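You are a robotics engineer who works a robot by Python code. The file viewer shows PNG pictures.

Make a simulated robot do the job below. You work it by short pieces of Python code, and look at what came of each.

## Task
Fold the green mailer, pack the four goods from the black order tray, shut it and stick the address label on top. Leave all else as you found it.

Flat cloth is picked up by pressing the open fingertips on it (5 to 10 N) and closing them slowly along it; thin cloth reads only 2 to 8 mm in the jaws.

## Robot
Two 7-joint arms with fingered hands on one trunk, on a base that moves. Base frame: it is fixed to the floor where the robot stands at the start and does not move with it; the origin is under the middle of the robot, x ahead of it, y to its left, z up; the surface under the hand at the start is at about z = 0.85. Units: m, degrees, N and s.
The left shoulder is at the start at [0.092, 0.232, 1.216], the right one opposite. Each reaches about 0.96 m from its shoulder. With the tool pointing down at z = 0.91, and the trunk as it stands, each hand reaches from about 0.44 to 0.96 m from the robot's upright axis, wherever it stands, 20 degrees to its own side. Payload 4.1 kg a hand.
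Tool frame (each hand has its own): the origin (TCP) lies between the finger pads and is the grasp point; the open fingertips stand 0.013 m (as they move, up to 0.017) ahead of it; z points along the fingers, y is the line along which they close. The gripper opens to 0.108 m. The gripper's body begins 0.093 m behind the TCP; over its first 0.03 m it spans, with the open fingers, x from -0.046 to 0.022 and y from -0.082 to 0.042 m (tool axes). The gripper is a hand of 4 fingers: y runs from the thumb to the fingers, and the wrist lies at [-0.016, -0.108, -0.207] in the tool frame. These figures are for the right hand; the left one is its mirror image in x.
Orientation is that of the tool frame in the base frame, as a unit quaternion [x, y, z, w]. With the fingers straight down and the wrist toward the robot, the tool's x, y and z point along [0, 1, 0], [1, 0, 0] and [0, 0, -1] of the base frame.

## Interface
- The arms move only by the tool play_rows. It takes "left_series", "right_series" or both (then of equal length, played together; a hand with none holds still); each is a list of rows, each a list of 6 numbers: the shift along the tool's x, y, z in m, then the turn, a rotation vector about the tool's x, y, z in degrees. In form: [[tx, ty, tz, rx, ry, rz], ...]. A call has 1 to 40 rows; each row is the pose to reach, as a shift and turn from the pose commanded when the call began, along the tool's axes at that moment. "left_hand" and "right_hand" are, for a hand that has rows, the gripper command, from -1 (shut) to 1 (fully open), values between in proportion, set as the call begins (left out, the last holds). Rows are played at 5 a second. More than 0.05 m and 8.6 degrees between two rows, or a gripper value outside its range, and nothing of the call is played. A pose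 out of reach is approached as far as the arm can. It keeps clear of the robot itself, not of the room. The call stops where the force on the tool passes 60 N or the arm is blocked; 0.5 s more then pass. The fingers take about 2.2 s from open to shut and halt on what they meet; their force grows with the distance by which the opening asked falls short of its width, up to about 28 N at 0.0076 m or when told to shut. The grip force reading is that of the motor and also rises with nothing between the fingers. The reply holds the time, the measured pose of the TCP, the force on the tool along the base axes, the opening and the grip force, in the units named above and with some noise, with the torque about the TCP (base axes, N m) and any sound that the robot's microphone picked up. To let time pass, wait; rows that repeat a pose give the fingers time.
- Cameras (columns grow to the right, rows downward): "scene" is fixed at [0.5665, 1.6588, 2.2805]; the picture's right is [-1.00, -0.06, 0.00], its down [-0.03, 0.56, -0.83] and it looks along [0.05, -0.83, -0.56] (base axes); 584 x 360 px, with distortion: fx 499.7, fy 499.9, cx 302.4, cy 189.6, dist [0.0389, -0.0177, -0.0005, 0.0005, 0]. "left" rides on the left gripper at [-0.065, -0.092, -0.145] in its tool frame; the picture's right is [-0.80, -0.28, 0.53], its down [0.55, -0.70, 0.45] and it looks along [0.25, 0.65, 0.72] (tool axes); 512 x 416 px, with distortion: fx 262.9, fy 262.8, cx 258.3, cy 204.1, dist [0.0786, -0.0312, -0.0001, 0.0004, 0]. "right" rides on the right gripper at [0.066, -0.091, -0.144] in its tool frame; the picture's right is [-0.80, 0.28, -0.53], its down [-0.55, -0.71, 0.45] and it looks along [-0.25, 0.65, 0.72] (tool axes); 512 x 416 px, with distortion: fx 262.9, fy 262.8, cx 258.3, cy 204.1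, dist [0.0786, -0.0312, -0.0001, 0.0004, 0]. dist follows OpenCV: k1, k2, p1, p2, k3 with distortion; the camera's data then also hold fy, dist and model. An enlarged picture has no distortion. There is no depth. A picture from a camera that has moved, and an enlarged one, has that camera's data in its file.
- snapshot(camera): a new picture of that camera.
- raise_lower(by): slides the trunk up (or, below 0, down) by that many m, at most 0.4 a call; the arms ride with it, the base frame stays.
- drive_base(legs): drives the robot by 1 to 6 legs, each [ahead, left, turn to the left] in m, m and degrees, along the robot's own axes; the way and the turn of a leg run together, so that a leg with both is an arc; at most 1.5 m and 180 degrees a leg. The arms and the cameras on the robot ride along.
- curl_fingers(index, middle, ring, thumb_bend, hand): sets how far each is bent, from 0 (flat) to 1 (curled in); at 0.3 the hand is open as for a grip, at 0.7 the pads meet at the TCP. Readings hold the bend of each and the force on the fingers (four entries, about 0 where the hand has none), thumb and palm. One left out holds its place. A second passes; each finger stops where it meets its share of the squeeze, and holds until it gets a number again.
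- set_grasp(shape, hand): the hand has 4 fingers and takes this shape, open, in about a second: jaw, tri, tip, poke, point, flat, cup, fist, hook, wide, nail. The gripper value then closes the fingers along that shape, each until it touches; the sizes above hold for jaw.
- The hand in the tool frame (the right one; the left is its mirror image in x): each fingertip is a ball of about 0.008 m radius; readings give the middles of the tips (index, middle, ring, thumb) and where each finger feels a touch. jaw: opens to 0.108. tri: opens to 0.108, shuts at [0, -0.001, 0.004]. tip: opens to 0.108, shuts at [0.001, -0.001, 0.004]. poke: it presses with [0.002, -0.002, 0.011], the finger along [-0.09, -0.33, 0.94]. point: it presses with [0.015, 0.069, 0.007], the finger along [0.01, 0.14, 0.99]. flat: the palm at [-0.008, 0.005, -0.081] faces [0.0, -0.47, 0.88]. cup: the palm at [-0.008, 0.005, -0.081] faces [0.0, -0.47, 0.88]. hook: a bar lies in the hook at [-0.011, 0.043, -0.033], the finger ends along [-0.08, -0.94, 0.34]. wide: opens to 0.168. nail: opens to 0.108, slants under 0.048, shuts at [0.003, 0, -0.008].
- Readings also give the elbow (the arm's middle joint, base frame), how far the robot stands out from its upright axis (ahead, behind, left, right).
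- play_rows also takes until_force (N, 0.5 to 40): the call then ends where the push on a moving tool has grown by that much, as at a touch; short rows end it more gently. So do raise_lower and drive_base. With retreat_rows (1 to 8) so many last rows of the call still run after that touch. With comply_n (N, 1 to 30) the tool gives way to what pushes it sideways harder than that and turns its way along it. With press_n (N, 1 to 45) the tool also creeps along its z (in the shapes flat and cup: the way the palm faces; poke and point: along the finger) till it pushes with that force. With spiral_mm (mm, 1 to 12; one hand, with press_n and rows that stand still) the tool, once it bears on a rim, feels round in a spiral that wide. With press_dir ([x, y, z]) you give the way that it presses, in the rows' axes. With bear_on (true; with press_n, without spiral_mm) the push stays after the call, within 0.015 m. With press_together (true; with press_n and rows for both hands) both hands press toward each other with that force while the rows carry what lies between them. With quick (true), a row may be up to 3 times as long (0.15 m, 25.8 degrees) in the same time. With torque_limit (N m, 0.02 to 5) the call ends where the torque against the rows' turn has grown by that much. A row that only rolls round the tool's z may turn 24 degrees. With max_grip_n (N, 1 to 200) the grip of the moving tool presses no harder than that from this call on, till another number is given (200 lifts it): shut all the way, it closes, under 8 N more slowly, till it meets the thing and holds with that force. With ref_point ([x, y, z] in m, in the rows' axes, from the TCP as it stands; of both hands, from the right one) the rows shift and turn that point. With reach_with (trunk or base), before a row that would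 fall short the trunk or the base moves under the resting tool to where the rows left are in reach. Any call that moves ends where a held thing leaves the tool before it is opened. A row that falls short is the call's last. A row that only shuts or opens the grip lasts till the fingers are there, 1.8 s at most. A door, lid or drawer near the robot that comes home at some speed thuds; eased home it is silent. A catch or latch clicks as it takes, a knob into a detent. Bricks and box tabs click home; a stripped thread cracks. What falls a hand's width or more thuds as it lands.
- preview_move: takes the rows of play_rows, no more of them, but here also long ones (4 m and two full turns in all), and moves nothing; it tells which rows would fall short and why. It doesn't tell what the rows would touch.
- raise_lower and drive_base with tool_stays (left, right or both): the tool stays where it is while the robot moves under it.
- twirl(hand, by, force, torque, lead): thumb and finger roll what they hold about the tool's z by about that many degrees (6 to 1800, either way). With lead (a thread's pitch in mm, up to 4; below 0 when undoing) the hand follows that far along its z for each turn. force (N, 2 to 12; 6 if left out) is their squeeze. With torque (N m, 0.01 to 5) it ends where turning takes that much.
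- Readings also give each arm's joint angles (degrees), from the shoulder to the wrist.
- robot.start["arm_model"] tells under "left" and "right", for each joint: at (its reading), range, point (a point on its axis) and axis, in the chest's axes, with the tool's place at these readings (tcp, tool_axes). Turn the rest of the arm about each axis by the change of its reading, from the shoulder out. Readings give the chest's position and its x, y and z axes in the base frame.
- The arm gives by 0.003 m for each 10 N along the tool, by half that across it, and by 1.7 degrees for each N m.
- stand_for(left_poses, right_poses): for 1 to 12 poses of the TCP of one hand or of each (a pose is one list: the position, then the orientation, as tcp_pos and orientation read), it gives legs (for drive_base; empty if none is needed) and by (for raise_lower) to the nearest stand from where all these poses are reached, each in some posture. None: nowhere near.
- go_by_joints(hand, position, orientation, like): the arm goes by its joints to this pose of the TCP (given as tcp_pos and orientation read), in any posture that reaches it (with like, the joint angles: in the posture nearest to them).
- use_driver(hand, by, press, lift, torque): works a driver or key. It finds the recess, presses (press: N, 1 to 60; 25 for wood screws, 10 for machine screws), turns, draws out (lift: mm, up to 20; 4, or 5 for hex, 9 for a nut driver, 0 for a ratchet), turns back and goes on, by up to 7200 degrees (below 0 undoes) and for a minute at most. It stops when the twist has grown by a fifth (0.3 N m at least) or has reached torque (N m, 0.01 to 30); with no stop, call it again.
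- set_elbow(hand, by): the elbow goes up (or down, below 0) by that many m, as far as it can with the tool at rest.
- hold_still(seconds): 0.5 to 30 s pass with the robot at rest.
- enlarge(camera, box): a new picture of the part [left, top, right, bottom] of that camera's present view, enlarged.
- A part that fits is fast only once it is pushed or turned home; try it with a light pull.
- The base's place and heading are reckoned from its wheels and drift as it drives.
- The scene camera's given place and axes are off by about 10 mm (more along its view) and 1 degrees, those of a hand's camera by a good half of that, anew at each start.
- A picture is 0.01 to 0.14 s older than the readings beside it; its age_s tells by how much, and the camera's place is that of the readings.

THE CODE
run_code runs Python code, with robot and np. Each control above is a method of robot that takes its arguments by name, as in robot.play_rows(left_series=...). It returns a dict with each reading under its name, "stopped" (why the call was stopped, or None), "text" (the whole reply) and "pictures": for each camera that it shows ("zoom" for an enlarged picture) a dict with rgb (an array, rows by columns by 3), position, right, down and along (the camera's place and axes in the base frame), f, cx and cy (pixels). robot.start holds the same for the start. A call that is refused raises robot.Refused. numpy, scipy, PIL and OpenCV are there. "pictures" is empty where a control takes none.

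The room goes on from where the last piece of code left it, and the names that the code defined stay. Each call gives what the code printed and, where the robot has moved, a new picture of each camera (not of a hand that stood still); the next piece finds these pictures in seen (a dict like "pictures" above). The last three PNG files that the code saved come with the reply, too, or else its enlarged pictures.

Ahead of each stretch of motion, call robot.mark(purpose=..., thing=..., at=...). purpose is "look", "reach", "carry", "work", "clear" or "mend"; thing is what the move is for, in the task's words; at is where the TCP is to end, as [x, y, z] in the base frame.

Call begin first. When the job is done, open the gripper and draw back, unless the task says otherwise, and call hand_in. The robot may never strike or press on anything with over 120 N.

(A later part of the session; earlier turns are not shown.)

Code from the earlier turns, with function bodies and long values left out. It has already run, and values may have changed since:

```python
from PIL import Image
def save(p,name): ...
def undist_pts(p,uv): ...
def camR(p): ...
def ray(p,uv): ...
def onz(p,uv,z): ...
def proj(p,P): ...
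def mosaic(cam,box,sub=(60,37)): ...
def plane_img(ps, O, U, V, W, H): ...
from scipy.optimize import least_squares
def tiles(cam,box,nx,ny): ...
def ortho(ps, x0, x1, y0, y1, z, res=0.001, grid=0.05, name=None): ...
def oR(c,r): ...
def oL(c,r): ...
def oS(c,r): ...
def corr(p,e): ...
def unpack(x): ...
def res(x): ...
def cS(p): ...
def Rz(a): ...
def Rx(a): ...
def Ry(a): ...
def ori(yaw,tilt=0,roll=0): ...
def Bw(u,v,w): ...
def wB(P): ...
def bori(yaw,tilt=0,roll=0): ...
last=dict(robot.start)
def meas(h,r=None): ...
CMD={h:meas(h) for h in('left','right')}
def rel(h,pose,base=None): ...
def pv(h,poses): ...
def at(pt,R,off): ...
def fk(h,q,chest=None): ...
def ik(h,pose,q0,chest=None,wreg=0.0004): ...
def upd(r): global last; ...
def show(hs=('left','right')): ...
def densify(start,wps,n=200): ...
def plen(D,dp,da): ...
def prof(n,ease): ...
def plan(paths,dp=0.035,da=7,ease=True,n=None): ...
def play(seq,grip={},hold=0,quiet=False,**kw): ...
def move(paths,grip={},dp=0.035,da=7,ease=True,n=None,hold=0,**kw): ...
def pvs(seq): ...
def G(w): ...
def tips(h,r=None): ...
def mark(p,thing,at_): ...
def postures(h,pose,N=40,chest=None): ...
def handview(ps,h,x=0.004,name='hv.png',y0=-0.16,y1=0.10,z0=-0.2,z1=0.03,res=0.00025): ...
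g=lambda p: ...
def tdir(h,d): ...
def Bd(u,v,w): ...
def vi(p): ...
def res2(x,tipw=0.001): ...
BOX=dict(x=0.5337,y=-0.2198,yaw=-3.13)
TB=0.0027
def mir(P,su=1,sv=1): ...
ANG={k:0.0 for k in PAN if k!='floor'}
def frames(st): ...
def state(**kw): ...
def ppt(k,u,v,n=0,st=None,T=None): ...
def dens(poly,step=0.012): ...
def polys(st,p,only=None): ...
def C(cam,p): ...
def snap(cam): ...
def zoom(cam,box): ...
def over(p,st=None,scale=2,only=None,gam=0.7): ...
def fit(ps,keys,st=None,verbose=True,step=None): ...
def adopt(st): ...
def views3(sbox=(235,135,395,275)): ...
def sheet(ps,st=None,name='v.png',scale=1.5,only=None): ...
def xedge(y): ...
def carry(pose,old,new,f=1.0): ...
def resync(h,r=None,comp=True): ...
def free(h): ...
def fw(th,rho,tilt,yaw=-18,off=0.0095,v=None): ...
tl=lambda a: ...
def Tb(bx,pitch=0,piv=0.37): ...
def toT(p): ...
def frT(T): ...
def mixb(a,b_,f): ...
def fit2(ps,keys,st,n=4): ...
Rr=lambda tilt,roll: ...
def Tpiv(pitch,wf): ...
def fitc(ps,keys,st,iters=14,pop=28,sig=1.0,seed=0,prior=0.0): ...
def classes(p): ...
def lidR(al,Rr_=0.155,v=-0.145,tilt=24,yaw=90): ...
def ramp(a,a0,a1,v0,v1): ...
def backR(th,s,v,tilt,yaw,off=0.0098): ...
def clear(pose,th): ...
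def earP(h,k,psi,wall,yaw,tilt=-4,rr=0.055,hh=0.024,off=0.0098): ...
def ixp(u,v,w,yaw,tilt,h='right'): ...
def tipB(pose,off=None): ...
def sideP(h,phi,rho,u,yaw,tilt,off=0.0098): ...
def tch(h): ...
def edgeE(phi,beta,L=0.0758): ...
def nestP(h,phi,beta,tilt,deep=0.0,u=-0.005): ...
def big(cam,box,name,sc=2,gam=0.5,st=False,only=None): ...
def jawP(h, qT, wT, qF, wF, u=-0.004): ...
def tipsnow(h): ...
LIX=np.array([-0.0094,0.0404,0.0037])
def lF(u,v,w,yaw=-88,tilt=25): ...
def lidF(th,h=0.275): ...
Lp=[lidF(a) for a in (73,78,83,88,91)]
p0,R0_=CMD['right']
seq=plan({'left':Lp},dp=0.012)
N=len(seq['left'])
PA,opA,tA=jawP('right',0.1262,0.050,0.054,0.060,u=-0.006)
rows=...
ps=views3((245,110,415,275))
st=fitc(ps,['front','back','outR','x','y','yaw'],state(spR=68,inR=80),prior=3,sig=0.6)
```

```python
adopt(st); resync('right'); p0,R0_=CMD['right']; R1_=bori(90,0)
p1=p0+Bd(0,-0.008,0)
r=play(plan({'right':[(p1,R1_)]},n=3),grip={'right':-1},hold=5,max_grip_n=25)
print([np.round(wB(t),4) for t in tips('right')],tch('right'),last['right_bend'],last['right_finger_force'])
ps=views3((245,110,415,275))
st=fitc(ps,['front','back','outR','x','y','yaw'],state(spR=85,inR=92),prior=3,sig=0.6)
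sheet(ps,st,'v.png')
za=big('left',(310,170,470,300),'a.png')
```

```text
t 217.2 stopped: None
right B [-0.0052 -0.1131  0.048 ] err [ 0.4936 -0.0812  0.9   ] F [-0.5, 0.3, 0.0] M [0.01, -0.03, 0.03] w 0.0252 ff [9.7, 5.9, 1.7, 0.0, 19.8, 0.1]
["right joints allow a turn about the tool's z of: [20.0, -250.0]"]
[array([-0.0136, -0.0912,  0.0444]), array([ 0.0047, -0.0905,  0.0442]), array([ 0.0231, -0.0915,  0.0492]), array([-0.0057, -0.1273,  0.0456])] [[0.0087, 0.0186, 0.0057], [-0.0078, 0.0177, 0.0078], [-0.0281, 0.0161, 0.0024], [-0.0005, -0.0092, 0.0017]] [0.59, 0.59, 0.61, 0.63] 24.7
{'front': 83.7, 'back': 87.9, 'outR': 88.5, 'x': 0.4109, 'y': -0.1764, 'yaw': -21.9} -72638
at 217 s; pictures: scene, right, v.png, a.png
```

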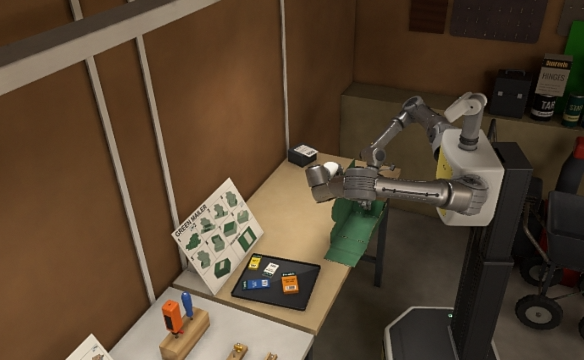

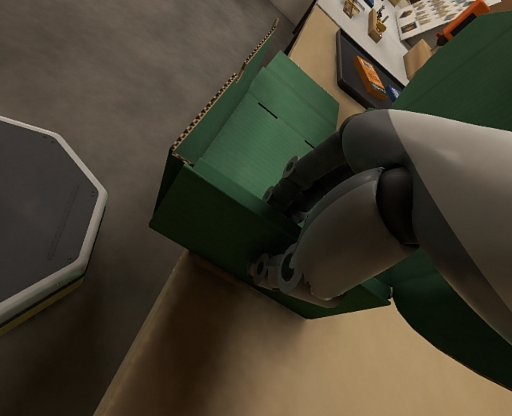

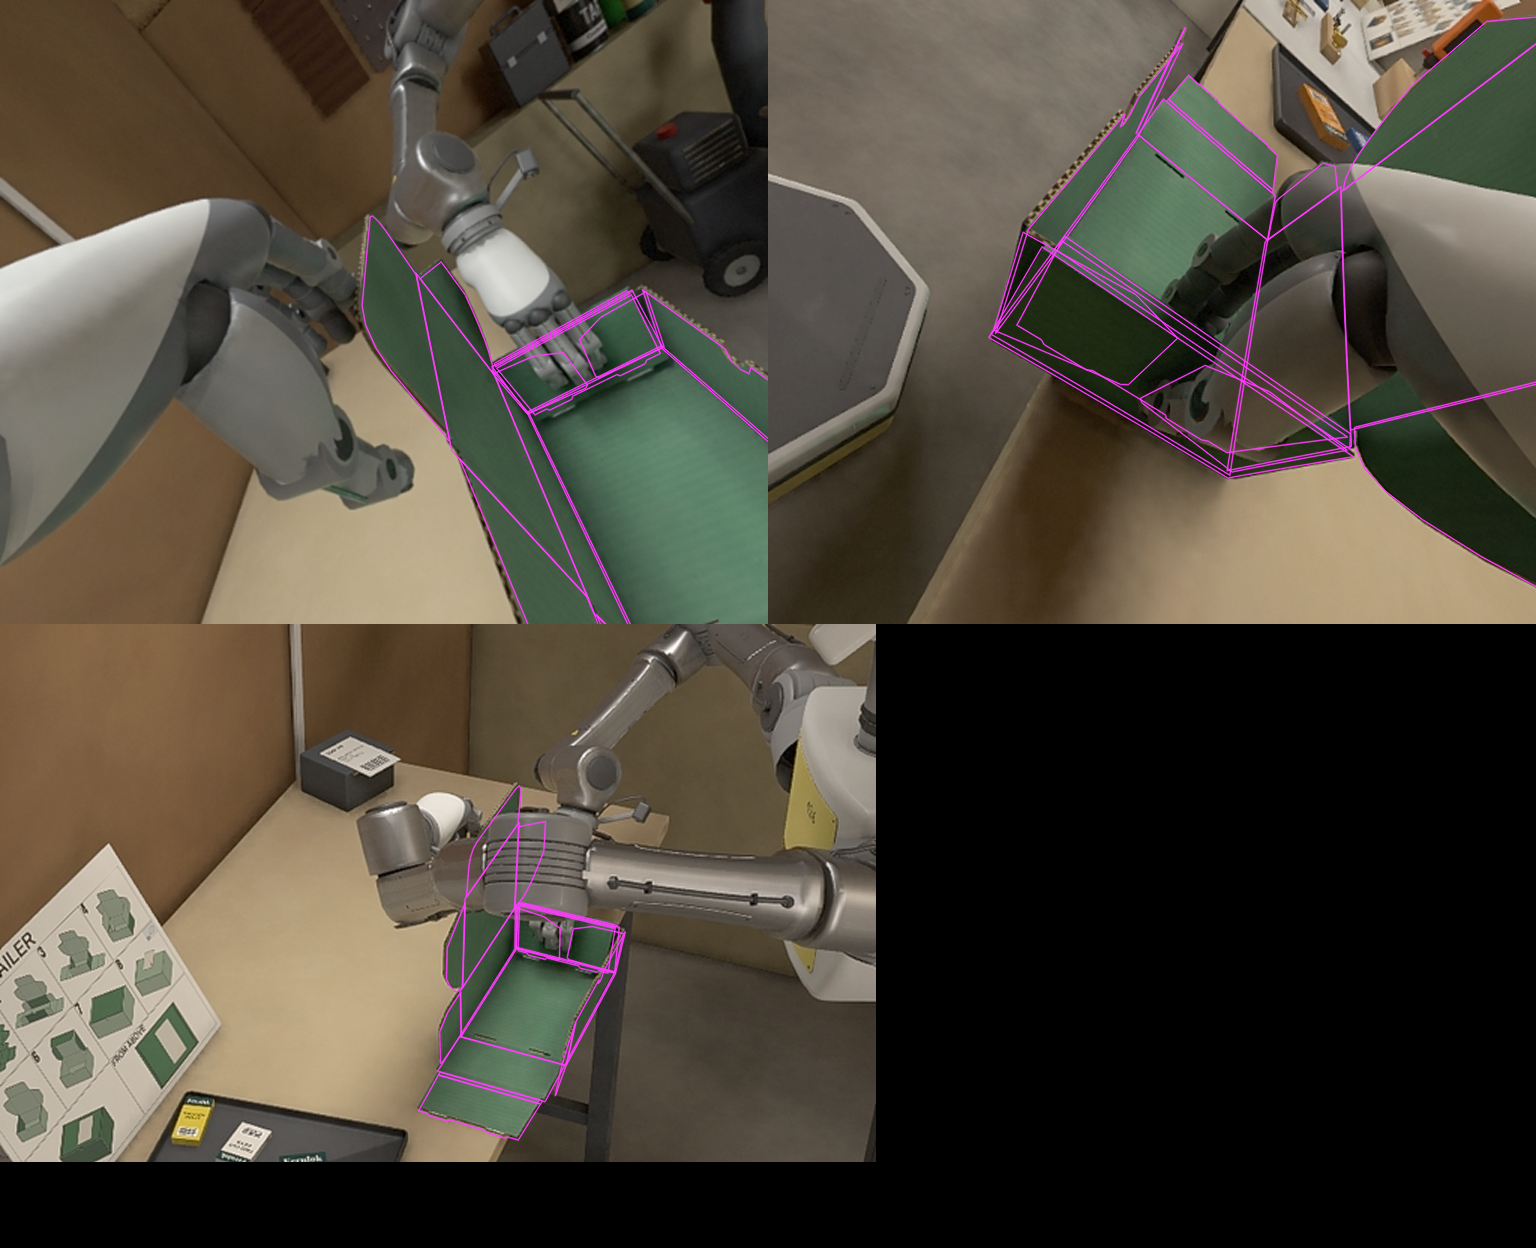

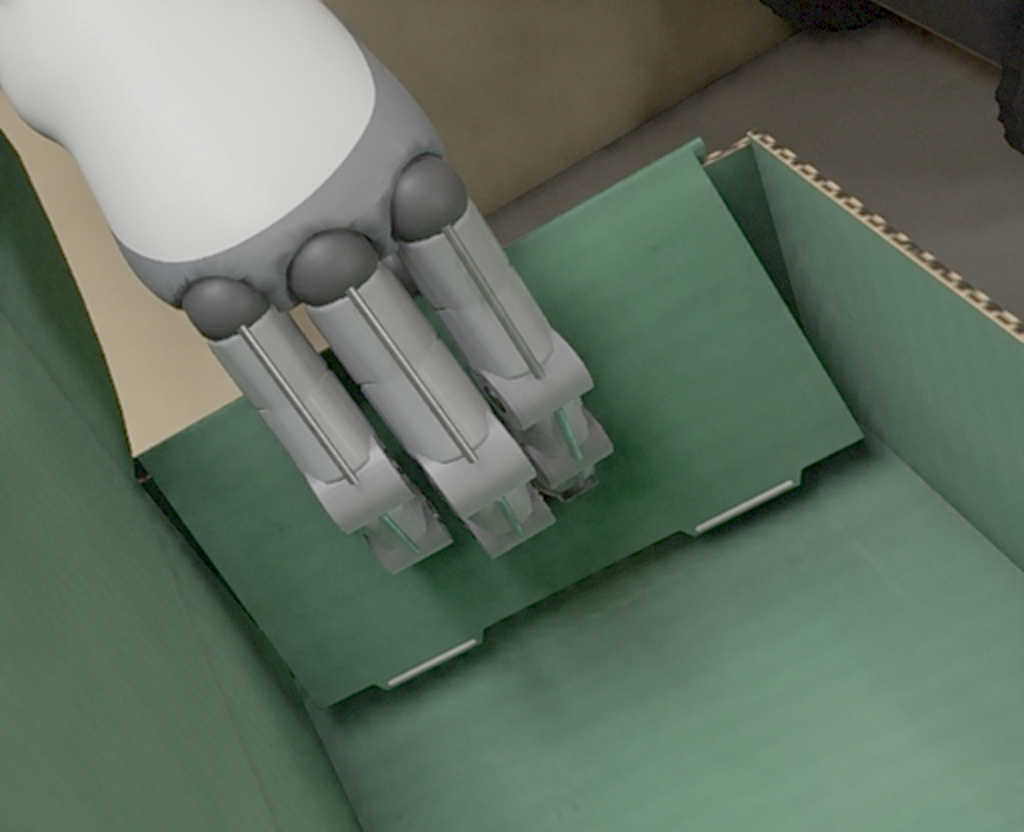

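```python
zb=big('right',(140,125,230,215),'b.png',gam=0.45)
zc=big('scene',(338,158,372,184),'c.png',gam=0.6)
zd=big('left',(385,215,465,280),'a.png',gam=0.45)
```

```text
at 217 s; pictures: b.png, c.png, a.png
```

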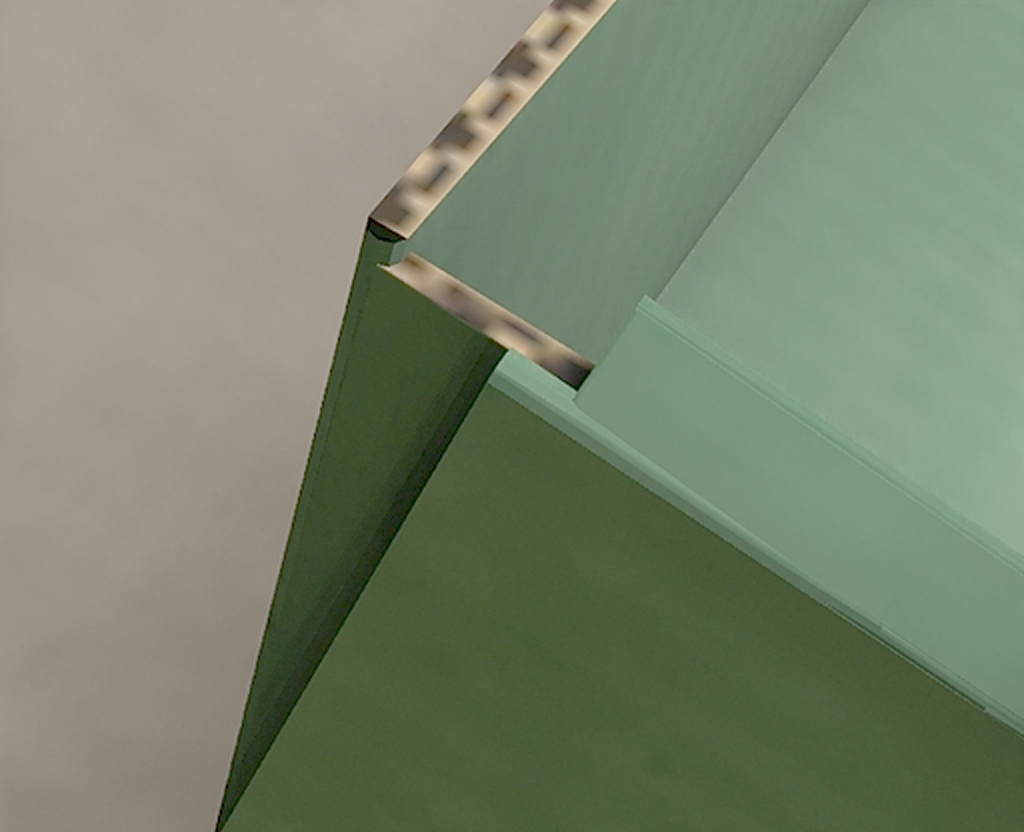

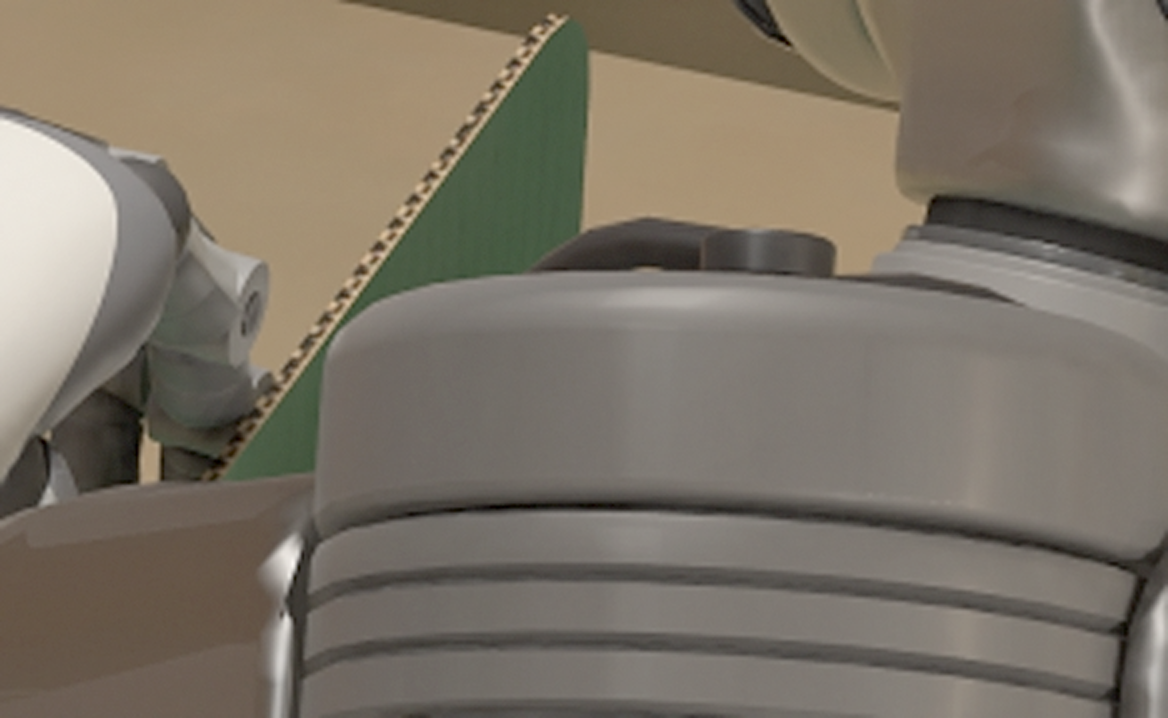

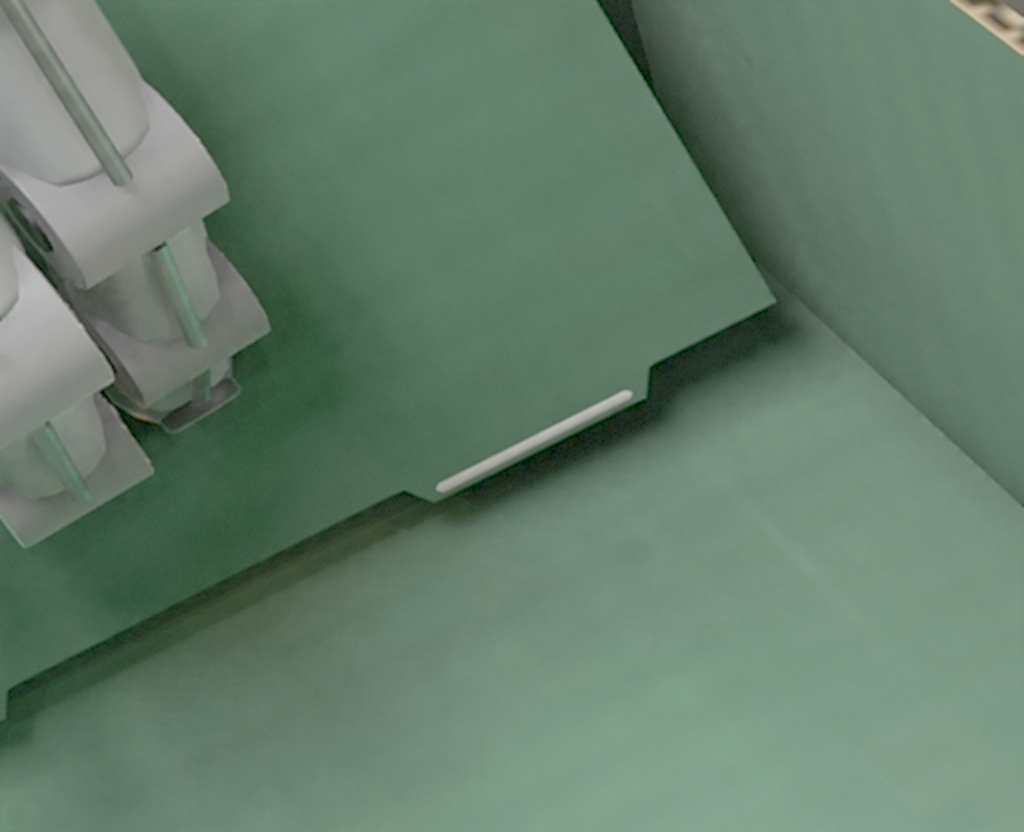

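```python
adopt(st)
hT=TB/2
obsP=[(za,(863,437),'inR',(-0.0683,-0.2753,-hT)),(za,(328,706),'inR',(0.0683,-0.2753,-hT)),(za,(695,534),'inR',(-0.0265,-0.2785,-hT)),(za,(798,486),'inR',(-0.052,-0.2785,-hT)),
(za,(388,689),'inR',(0.052,-0.2785,-hT)),(za,(481,642),'inR',(0.0265,-0.2785,-hT)),(za,(697,160),'inR',(-0.0715,-0.1995,-hT)),(za,(135,462),'inR',(0.0715,-0.1995,-hT)),
(za,(752,134),'front',(-0.1526,-0.1108,0)),(za,(700,141),'outR',(-0.0755,-0.1928,0))]
obsL=[(za,(1020,568),'floor',((-0.0742,-0.1,hT),(-0.0742,0,hT))),(za,(880,442),'floor',((-0.0742,-0.1,hT),(-0.0742,0,hT))),(za,(358,828),'floor',((0.0742,-0.1,hT),(0.0742,0,hT))),(za,(1020,330),'front',((-0.1526,-0.11,0),(-0.1526,0,0)))]
def pfit(obsP,obsL,keys,st,scale=2,pri={}):
    st=dict(st); x0=np.array([st.get(k,0) for k in keys]); sc=np.array([0.001 if k in('x','y','dz') else 1. for k in keys])
    def f(x):
        s=dict(st); s.update(zip(keys,x0+x*sc)); T=frames(s); o=[]
        for c,uv,k,P in obsP: o+=list((proj(c,ppt(k,*P,T=T))[0]+0.5)*scale-0.5-uv)
        for c,uv,k,(P,Q) in obsL:
            a,b=[(proj(c,ppt(k,*X,T=T))[0]+0.5)*scale-0.5 for X in (P,Q)]; d=(b-a)/np.linalg.norm(b-a); e=uv-a; o.append(e[0]*d[1]-e[1]*d[0])
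        return np.r_[o,[x[i]*pri.get(k,0.02) for i,k in enumerate(keys)]]
    s=least_squares(f,np.zeros(len(keys))); st.update(zip(keys,map(float,x0+s.x*sc)))
    print({k:round(st[k],4) for k in keys},np.round(s.fun[:-len(keys)],0)); return st
for sp in (60,75,90,105):
    s2=pfit(obsP,obsL,['x','y','dz','yaw','pitch','roll','front','outR','inR'],state(spR=sp,inR=160-sp),pri={'outR':1,'roll':1,'pitch':1,'dz':0.3})
    print('   gamma',s2['outR']+sp+s2['inR']-90,'tab',wB(ppt('inR',-0.04,-0.2785,0,s2))-wB(ppt('floor',-0.04,-0.1073,hT,s2)))
for sp in (50,60,75,90,105):
    s2=state(spR=sp); a,b=[proj(zb,ppt('spR',-0.0718,v,-hT,s2))[0]*2 for v in(-0.1928,-0.1995)]; print(sp,a,b,np.linalg.norm(a-b))
```

```text
{'x': 0.4081, 'y': -0.184, 'dz': -0.0019, 'yaw': -22.0287, 'pitch': -0.1686, 'roll': 0.0293, 'front': 82.3863, 'outR': 90.4497, 'inR': 97.0933} [-2.  1. -7.  2. -2.  3.  1. -1. -1.  0.  2. -0. -2. -6.  8.  1.  1. -1.  1.  3. -1. -3. -0.  1.]
   gamma 157.542990363427 tab [0.     0.0309 0.0088]
{'x': 0.4085, 'y': -0.1831, 'dz': -0.0008, 'yaw': -22.0999, 'pitch': -0.2672, 'roll': 0.2106, 'front': 82.6722, 'outR': 89.2184, 'inR': 83.8592} [-2.  2. -7.  2. -3.  4.  0. -0. -1. -0.  2. -0. -1. -4. 10.  1.  1. -1. -1. -1. -2. -3.  1.  1.]
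   gamma 158.07756901075072 tab [0.0001 0.0291 0.0071]
{'x': 0.4089, 'y': -0.1824, 'dz': -0.0, 'yaw': -22.1293, 'pitch': -0.3875, 'roll': 0.1983, 'front': 82.9565, 'outR': 88.0874, 'inR': 70.2408} [-3.  4. -7.  1. -3.  5. -0.  0. -0. -0.  2. -1.  0. -2. 11.  1.  1. -1. -3. -5. -2. -4.  1.  1.]
   gamma 158.32818757827621 tab [0.0001 0.0275 0.0053]
{'x': 0.4091, 'y': -0.1819, 'dz': 0.0004, 'yaw': -22.1085, 'pitch': -0.5263, 'roll': -0.0587, 'front': 83.215, 'outR': 87.1725, 'inR': 56.0685} [-3.  5. -7.  1. -3.  5. -1.  1. -0. -1.  2. -0.  1. -0. 12.  2.  1. -1. -5. -8. -3. -4.  2.  2.]
   gamma 158.24108016153832 tab [0.     0.0262 0.0035]
50 [552.1081 384.8403] [622.084  282.9911] 123.57136868648672
60 [554.5722 381.2783] [623.6742 282.0762] 120.89718996828556
75 [558.1536 376.1919] [622.037  286.5121] 110.10704697786524
90 [561.3759 371.727 ] [615.8491 297.3981] 92.15274494817862
105 [564.0163 368.192 ] [605.6576 313.8248] 68.48208308409113
at 217 s; pictures: none, as the robot has not moved
```

```python
resync('right'); p0,R0_=CMD['right']
Tt=np.array([0,-0.009,0.002]); pT=p0+R0_@Tt
seq={'right':[at(pT,bori(90,-a),Tt) for a in (1.5,3,4.5,6,6,6,6,6)]}
r=play(seq,press_n=15,max_grip_n=200)
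print(r['text'][-600:])
print([np.round(wB(t),4) for t in tips('right')],tch('right'),last['right_bend'],last['right_finger_force'])
ps=views3((245,110,415,275))
za=big('left',(310,170,470,300),'a.png'); zb=big('right',(130,125,220,215),'b.png',gam=0.45)
```

```text
t 219.3 stopped: None
right B [-0.0019 -0.1081  0.0461] err [-0.375 -0.675  7.25 ] F [-1.5, -2.7, 14.5] M [0.29, -0.14, 0.09] w 0.0242 ff [13.4, 9.7, 3.4, 0.1, 26.1, 0.0]
["right joints allow a turn about the tool's z of: [10.0, -270.0]"]
003], [-0.0275, 0.0179, -0.0011], [-0.0003, -0.0162, 0.0021]]
right_touch: [[0.008, 0.0148, 0.0048], [-0.0061, 0.0188, 0.0102], [-0.0275, 0.0133, 0.0018], [0.0, -0.0114, 0.0022]]
right_joint angles: [20.1, 83.1, -48.3, 123.0, -94.8, 40.8, 148.2]
right_elbow: [0.161, -0.6123, 1.2215]
right joints allow a turn about the tool's z of: [10.0, -270.0]
trunk travel left (down, up): [-0.782, 0.158]
robot x, y, heading: [-0.0019, -0.0008, -0.2]
stands out: [0.662, 0.289, 0.381, 0.684]
chest position: [0.0023, -0.0019, 1.2744]
chest axes: [[1.0, 0.0, -0.0024], [0.0, 1.0, 0.0012], [0.0024, -0.0012, 1.0]]
[array([-0.0101, -0.0885,  0.041 ]), array([ 0.0087, -0.0875,  0.0412]), array([ 0.0256, -0.09  ,  0.0456]), array([-0.0015, -0.1244,  0.0455])] [[0.008, 0.0148, 0.0048], [-0.0061, 0.0188, 0.0102], [-0.0275, 0.0133, 0.0018], [0.0, -0.0114, 0.0022]] [0.62, 0.61, 0.63, 0.63] 27.8
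at 219 s; pictures: scene, right, a.png, b.png
```

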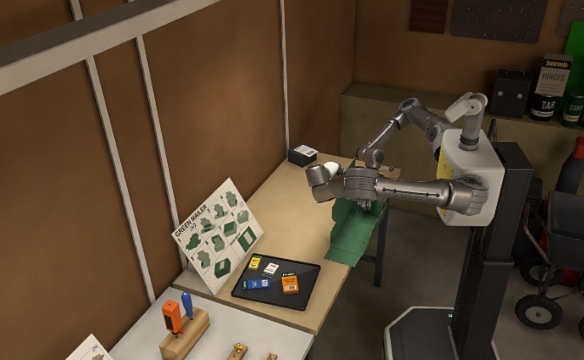

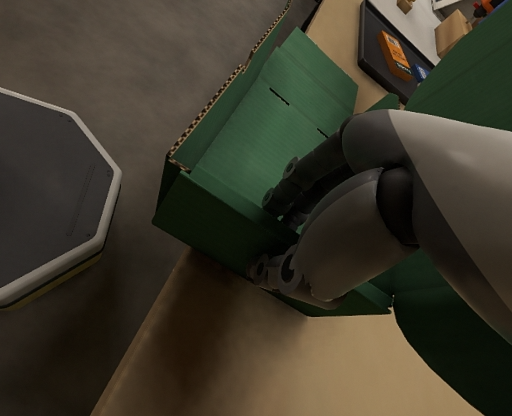

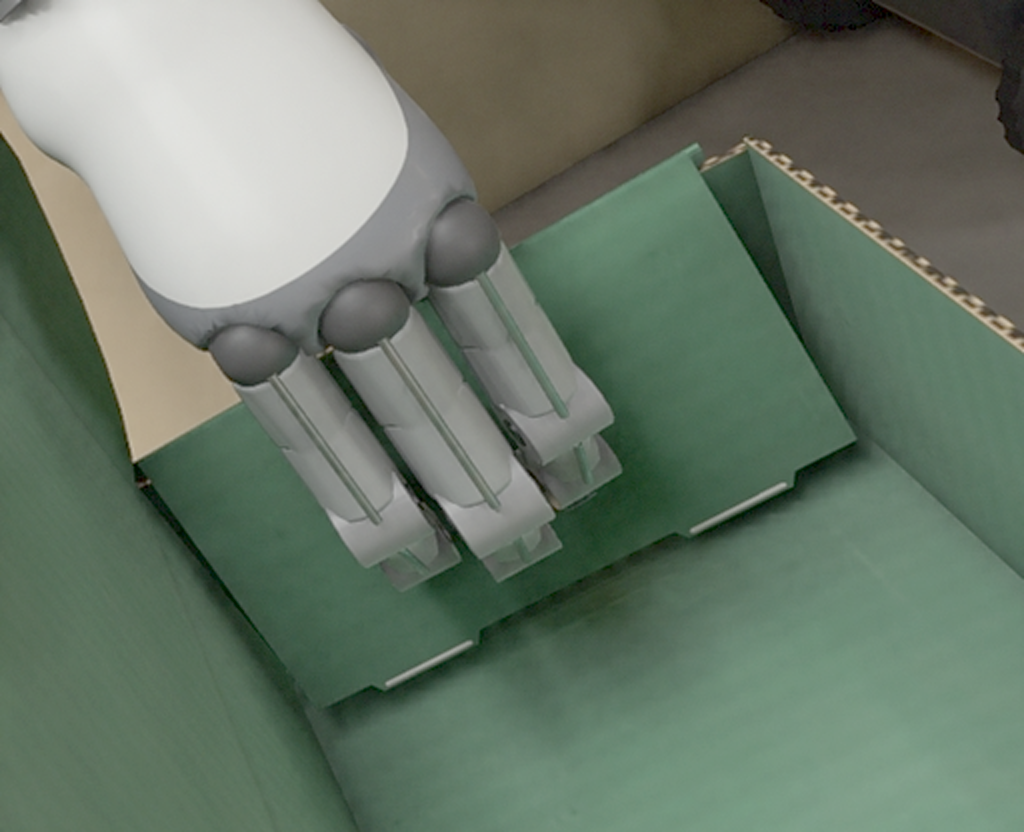

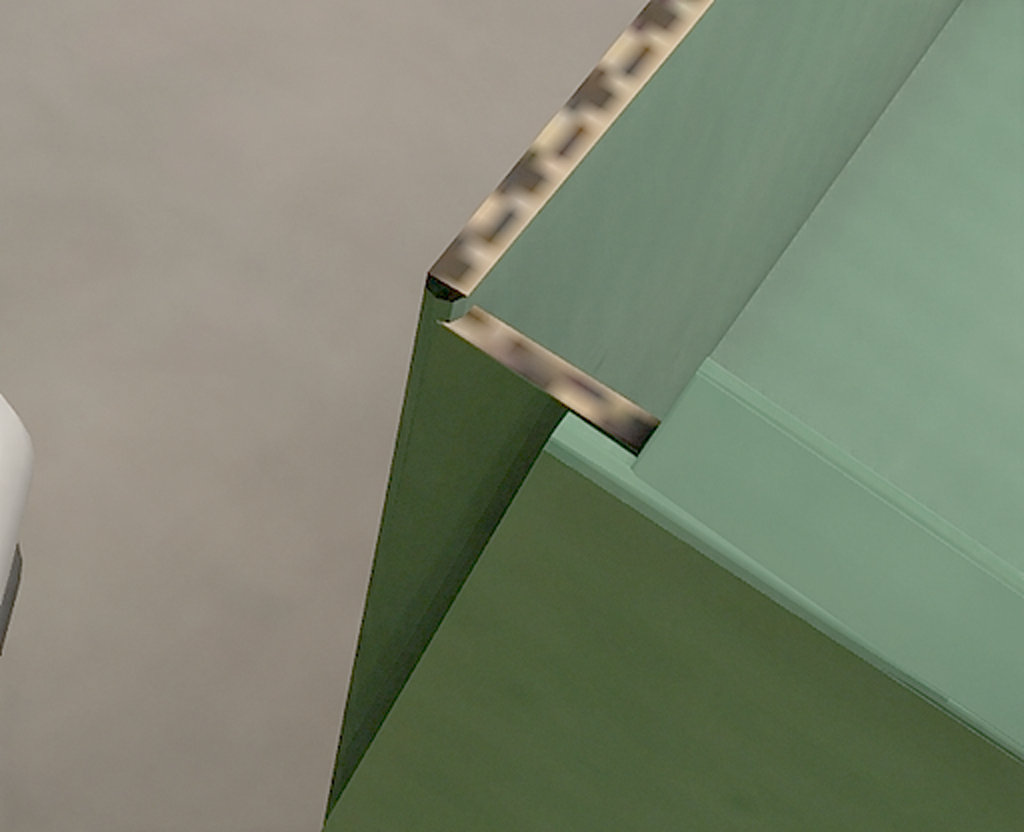

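```python
zd=big('left',(395,175,455,225),'a.png',gam=0.5)
ze=big('left',(305,220,365,270),'c.png',gam=0.45)
print([ (q['position'],wB(q['position'])) for q in (zd,zb)], zd['f'], zb['f'])
```

```text
[(array([0.5123, 0.0323, 1.2056]), array([0.0161, 0.2315, 0.3561])), (array([ 0.2785, -0.328 ,  1.0434]), array([-0.0662, -0.1901,  0.1939]))] 2226.9 1224.2
at 219 s; pictures: a.png, c.png
```

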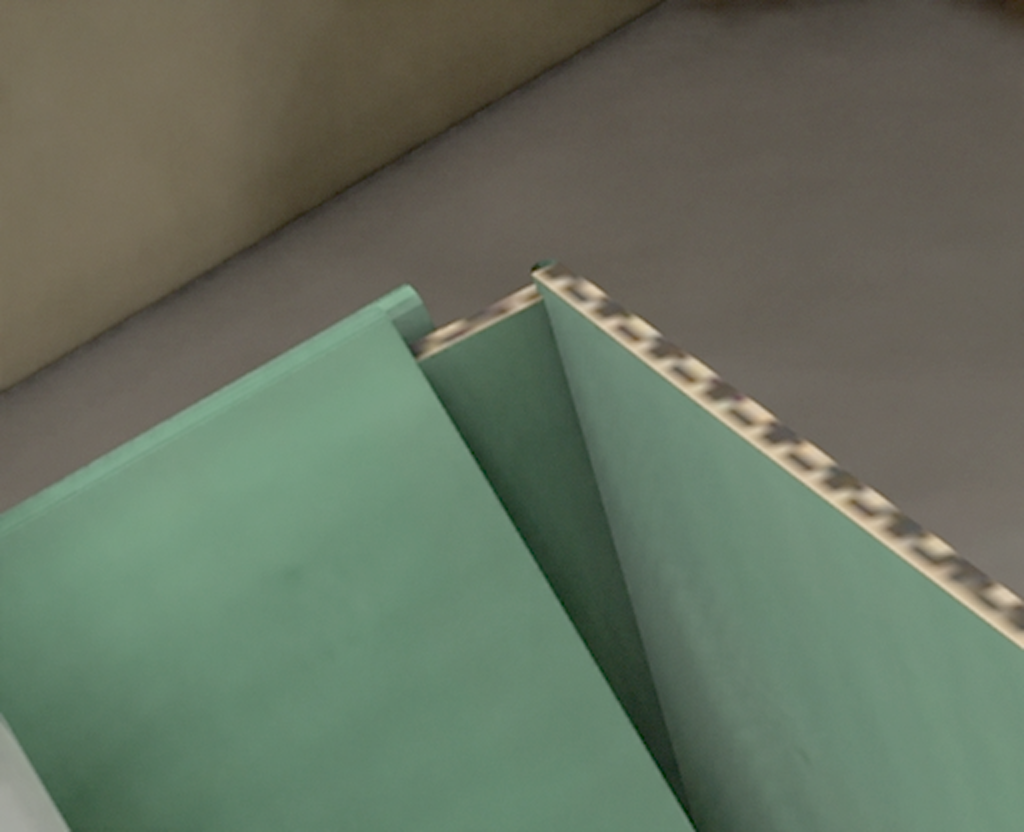

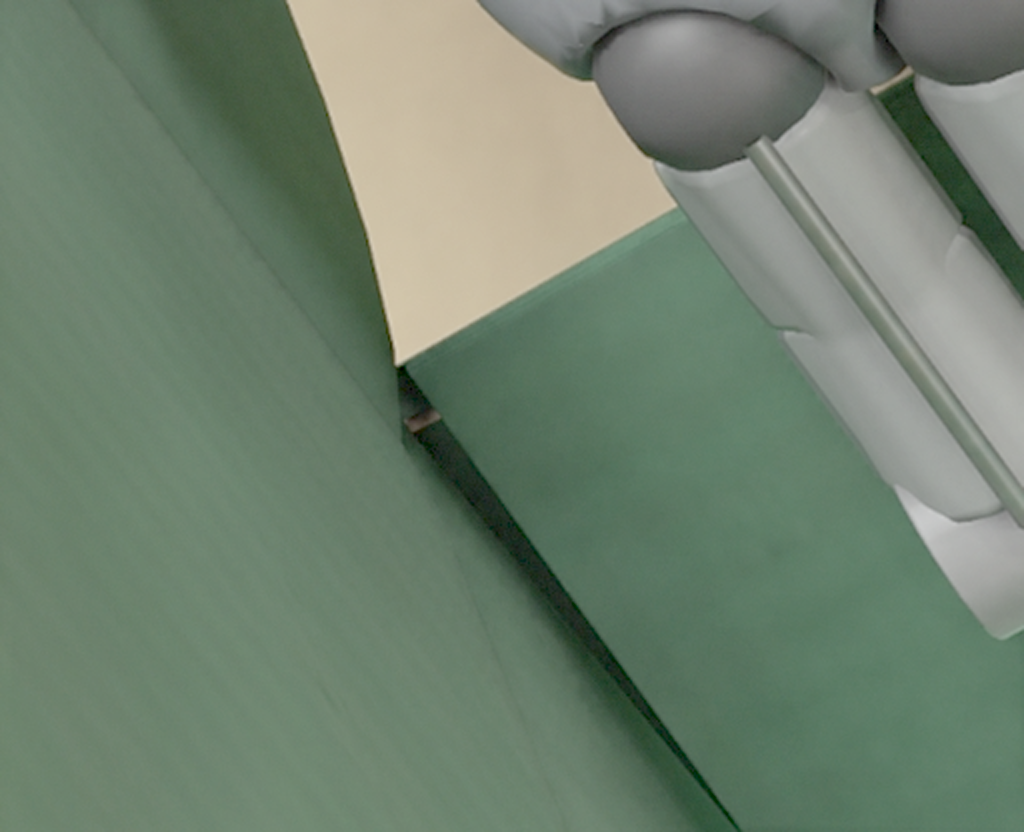

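```python
z=zoom('right',(215,100,415,310))
handview(z,'right',x=0.017,name='a.png',y0=-0.07,y1=0.09,z0=-0.11,z1=0.03,res=0.00018)
Image.fromarray(over(z,False,2,None,0.45)).save('b.png')
```

```text
Traceback (most recent call last):
  File "code112", line 3, in <module>
    handview(z,'right',x=0.017,name='a.png',y0=-0.07,y1=0.09,z0=-0.11,z1=0.03,res=0.00018)
    ~~~~~~~~^^^^^^^^^^^^^^^^^^^^^^^^^^^^^^^^^^^^^^^^^^^^^^^^^^^^^^^^^^^^^^^^^^^^^^^^^^^^^^
  File "code17", line 5, in handview
    im=plane_img(ps,p+R@np.array([x,y1,z0]),R@np.array([0,y0-y1,0]),R@np.array([0,0,z1-z0]),W,H).copy()
       ~~~~~~~~~^^^^^^^^^^^^^^^^^^^^^^^^^^^^^^^^^^^^^^^^^^^^^^^^^^^^^^^^^^^^^^^^^^^^^^^^^^^^^^^^
  File "code2", line 36, in plane_img
    q=proj(p,P).astype(np.float32).reshape(H,W,2)
      ~~~~^^^^^
  File "code2", line 17, in proj
    P=np.atleast_2d(np.asarray(P,float)); c=(P-p['position'])@camR(p)
                                               ~^^^^^^^^^^^^
TypeError: string indices must be integers, not 'str'
at 219 s; pictures: 647_zoom.png
```

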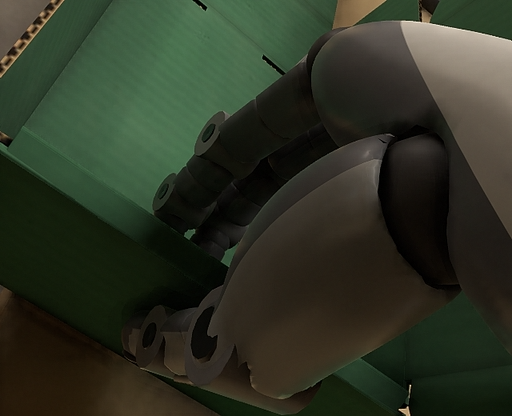

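```python
p_,R_=meas('right')
def ontool(c,uv,x):
    d=R_.T@ray(c,np.array([uv],float))[0]; o=R_.T@(c['position']-p_); return np.round(o+d*(x-o[0])/d[0],4)
for nm,uv,xs in [('DIP',(163,193),(0.016,0.018)),('PIP',(208,133),(0.018,0.02)),('thIP',(148,338),(0.009,0.011)),('thMP',(205,337),(0.012,0.016)),('MCP',(330,55),(0.014,0.018))]:
    print(nm,[ontool(z,uv,x) for x in xs])
print(last['right_fingertips'])
# left camera: hubs and knuckles seen from the back
zl=zoom('left',(310,170,470,300))
def tri(c1,uv1,c2,uv2):
    d1=ray(c1,np.array([uv1],float))[0]; d2=ray(c2,np.array([uv2],float))[0]; A=np.c_[d1,-d2]; t=np.linalg.lstsq(A,c2['position']-c1['position'],rcond=None)[0]
    a=c1['position']+d1*t[0]; b=c2['position']+d2*t[1]; return (a+b)/2,np.linalg.norm(a-b)
for nm,uv,uvl in [('DIP',(163,193),(612/2,462/2)),('PIP',(208,133),(597/2,395/2))]:
    P,e=tri(z,uv,zl,uvl); print(nm,np.round(R_.T@(P-p_),4),round(e,4))
d=R_.T@ray(zl,np.array([[463/2,238/2]]))[0]; o=R_.T@(zl['position']-p_); print('MCP ball line',[np.round(o+d*(y-o[1])/d[1],4) for y in (0.02,0.025,0.03,0.035)])
handview([z],'right',x=0.017,name='a.png',y0=-0.07,y1=0.09,z0=-0.11,z1=0.03,res=0.00018)
```

```text
DIP [array([ 0.016 ,  0.0286, -0.0125]), array([ 0.018 ,  0.0234, -0.0178])]
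PIP [array([ 0.018 ,  0.0387, -0.0371]), array([ 0.02  ,  0.0329, -0.0416])]
thIP [array([ 0.009 , -0.0286, -0.0221]), array([ 0.011 , -0.031 , -0.0264])]
thMP [array([ 0.012 , -0.0401, -0.0549]), array([ 0.016 , -0.0443, -0.0614])]
MCP [array([ 0.014 ,  0.0324, -0.0849]), array([ 0.018 ,  0.0222, -0.0892])]
[[0.0082, 0.02, 0.0032], [-0.0106, 0.0209, 0.003], [-0.0275, 0.0179, -0.0011], [-0.0003, -0.0162, 0.0021]]
DIP [ 0.0159  0.0325 -0.0087] 0.0026
PIP [ 0.0191  0.039  -0.037 ] 0.0022
MCP ball line [array([ 0.0149,  0.02  , -0.0757]), array([ 0.0143,  0.025 , -0.0803]), array([ 0.0137,  0.03  , -0.0849]), array([ 0.013 ,  0.035 , -0.0895])]
at 219 s; pictures: a.png
```

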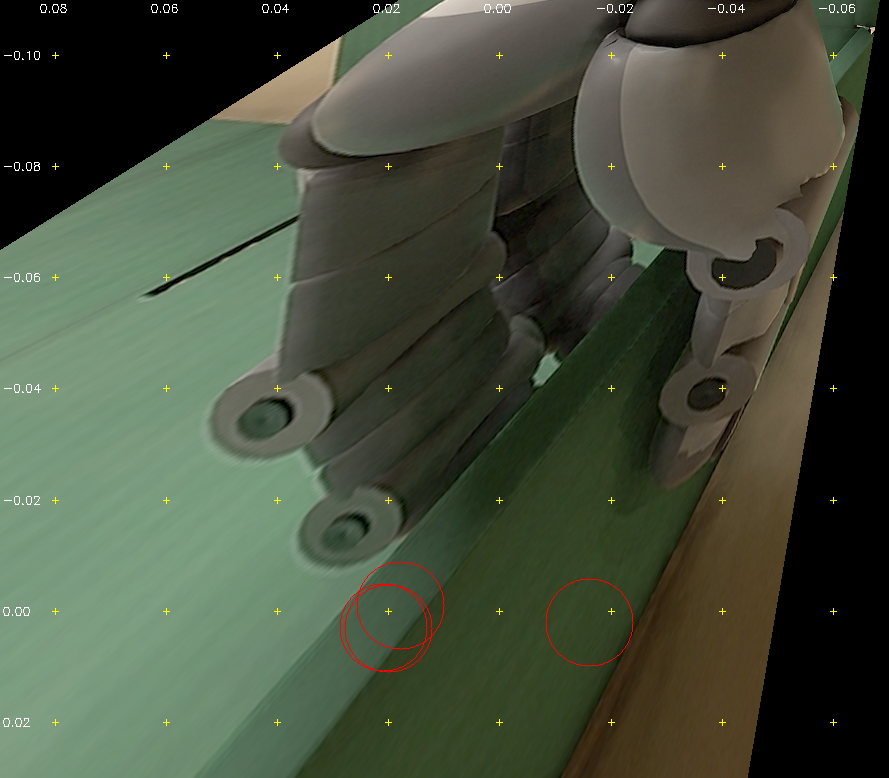

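```python
st=fitc(ps,['front','back','lid','x','y','yaw'],state(spR=55,inR=103,outR=89.5),prior=3,sig=0.5); adopt(st)
free('left'); F0=wB(CMD['left'][0]+CMD['left'][1]@LIX); print(F0)
mark('work','back wall of the mailer',lF(F0[0]-0.022,F0[1],F0[2])[0])
r=move({'left':[lF(F0[0]-0.022,F0[1],F0[2])]},dp=0.01); print(tch('left'))
pa=views3((245,110,415,275))
Lf=[lF(F0[0]-0.008,F0[1],F0[2]+0.012),lF(F0[0]-0.008,F0[1],0.322),lF(0.0,0.03,0.315,-88,20),lF(-0.07,0.0,0.25,-88,12)]
mark('reach','front wall of the mailer',Bw(-0.143,-0.025,0.064))
r=move({'left':Lf},dp=0.035); show()
ps=views3((245,110,415,275))
st=fitc(ps,['front','back','lid','x','y','yaw'],state(lid=0,tuck=0),prior=3,sig=0.7)
sheet(ps+[pa[0]],st,'v.png')
```

```text
{'front': 84.0, 'back': 87.2, 'lid': 3.8, 'x': 0.4114, 'y': -0.1784, 'yaw': -21.7} -75267
[0.0846 0.0437 0.2751]
t 220.6 stopped: None
left B [0.0692 0.0811 0.2634] err [-1.7078 -0.5582  1.9913] F [0.2, -0.7, 0.1] M [0.02, -0.01, 0.0] w 0.0671 ff [0.7, 0.0, 0.0, 0.0, 0.0, 0.0]
["left joints allow a turn about the tool's z of: [360.0, -230.0]"]
[[-0.0158, 0.0406, 0.0044], None, None, None]
t 222.7 stopped: None
left B [-0.063   0.0406  0.2468] err [-0.8836  0.3917  1.5805] F [-0.3, 0.0, 1.1] M [0.02, 0.01, 0.02] w 0.0672 ff [0.0, 0.1, 0.0, 0.0, 0.0, 0.1]
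["left joints allow a turn about the tool's z of: [360.0, -140.0]"]
left B [-0.063   0.0406  0.2468] err [-0.8836  0.3917  1.5805] F [-0.3, 0.0, 1.1] M [0.02, 0.01, 0.02] w 0.0672 ff [0.0, 0.1, 0.0, 0.0, 0.0, 0.1]
right B [-0.0034 -0.1066  0.046 ] err [-0.275 -0.875  7.15 ] F [-2.8, -0.6, 15.2] M [0.26, -0.13, 0.03] w 0.0242 ff [13.5, 8.9, 3.3, 0.1, 25.6, 0.0]
{'front': 83.1, 'back': 83.3, 'lid': 0.9, 'x': 0.4135, 'y': -0.1783, 'yaw': -22.0} -82759
at 223 s; pictures: scene, left, v.png
```

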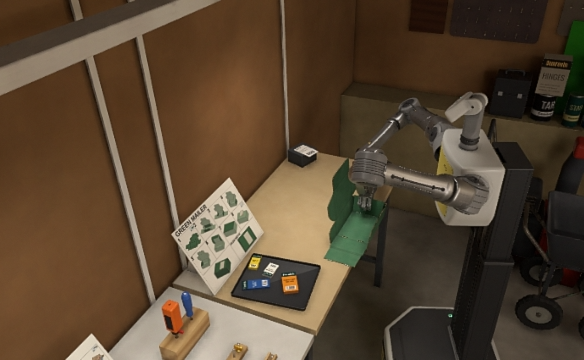

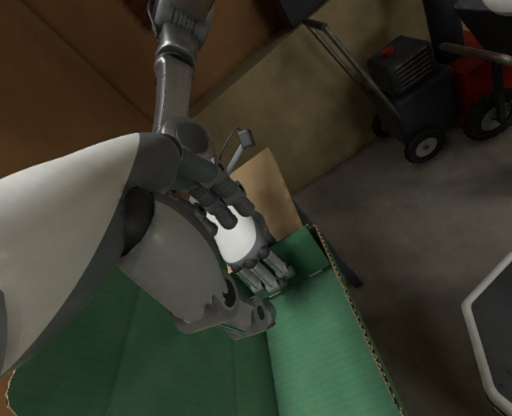

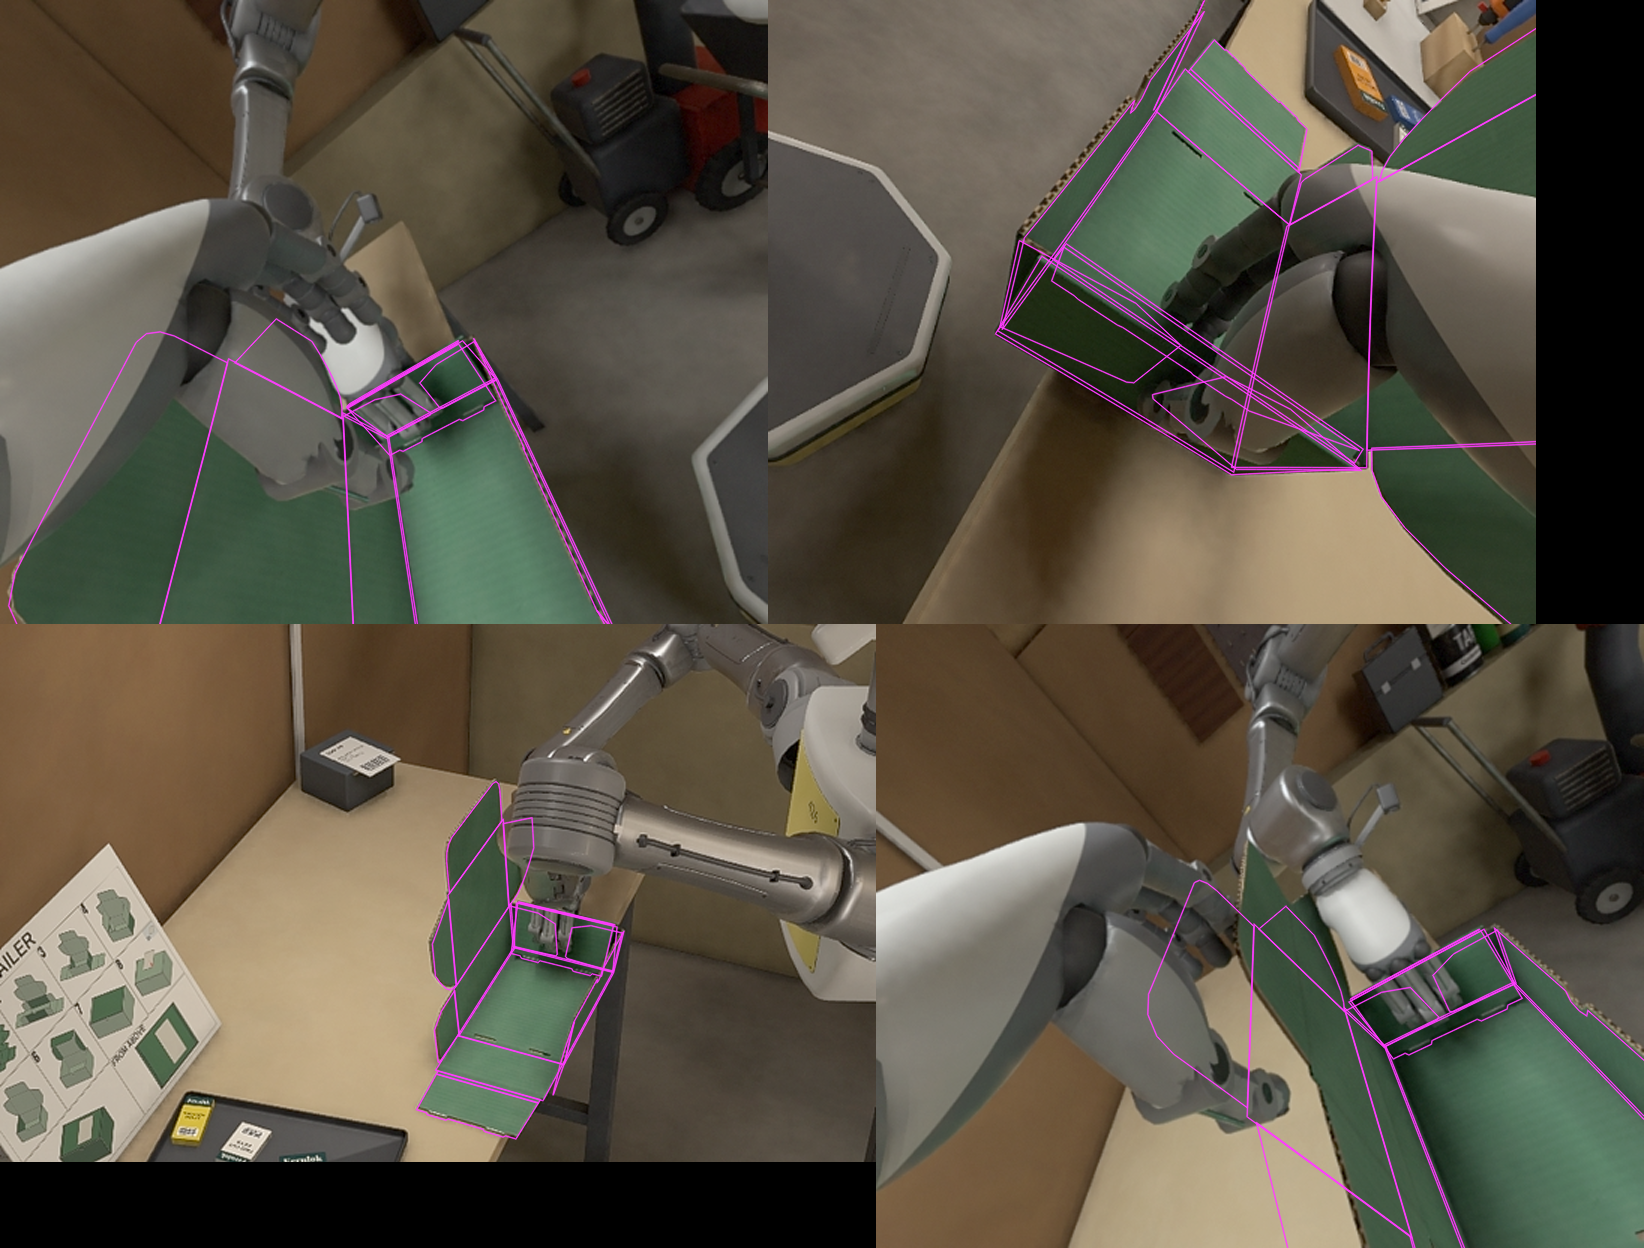

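```python
adopt(st)
mark('reach','top of the right side wall',Bw(-0.06,-0.02,0.05))
r=upd(robot.set_grasp(shape='flat',hand='left')); print(r['left_fingertips'],r['left_bend'])
print(np.round([ (meas('left')[1].T@(t-meas('left')[0])) for t in tipsnow('left')],4))
```

```text
[[-0.0115, 0.1003, -0.0219], [0.012, 0.11, -0.0183], [0.0352, 0.1026, -0.022], [-0.0137, 0.0507, -0.028]] [0.04, 0.02, 0.03, 0.73]
[[-0.0121  0.1014 -0.0209]
 [ 0.0121  0.1126 -0.0176]
 [ 0.0357  0.1051 -0.0223]
 [-0.0135  0.0523 -0.0274]]
at 224 s; pictures: scene, left
```

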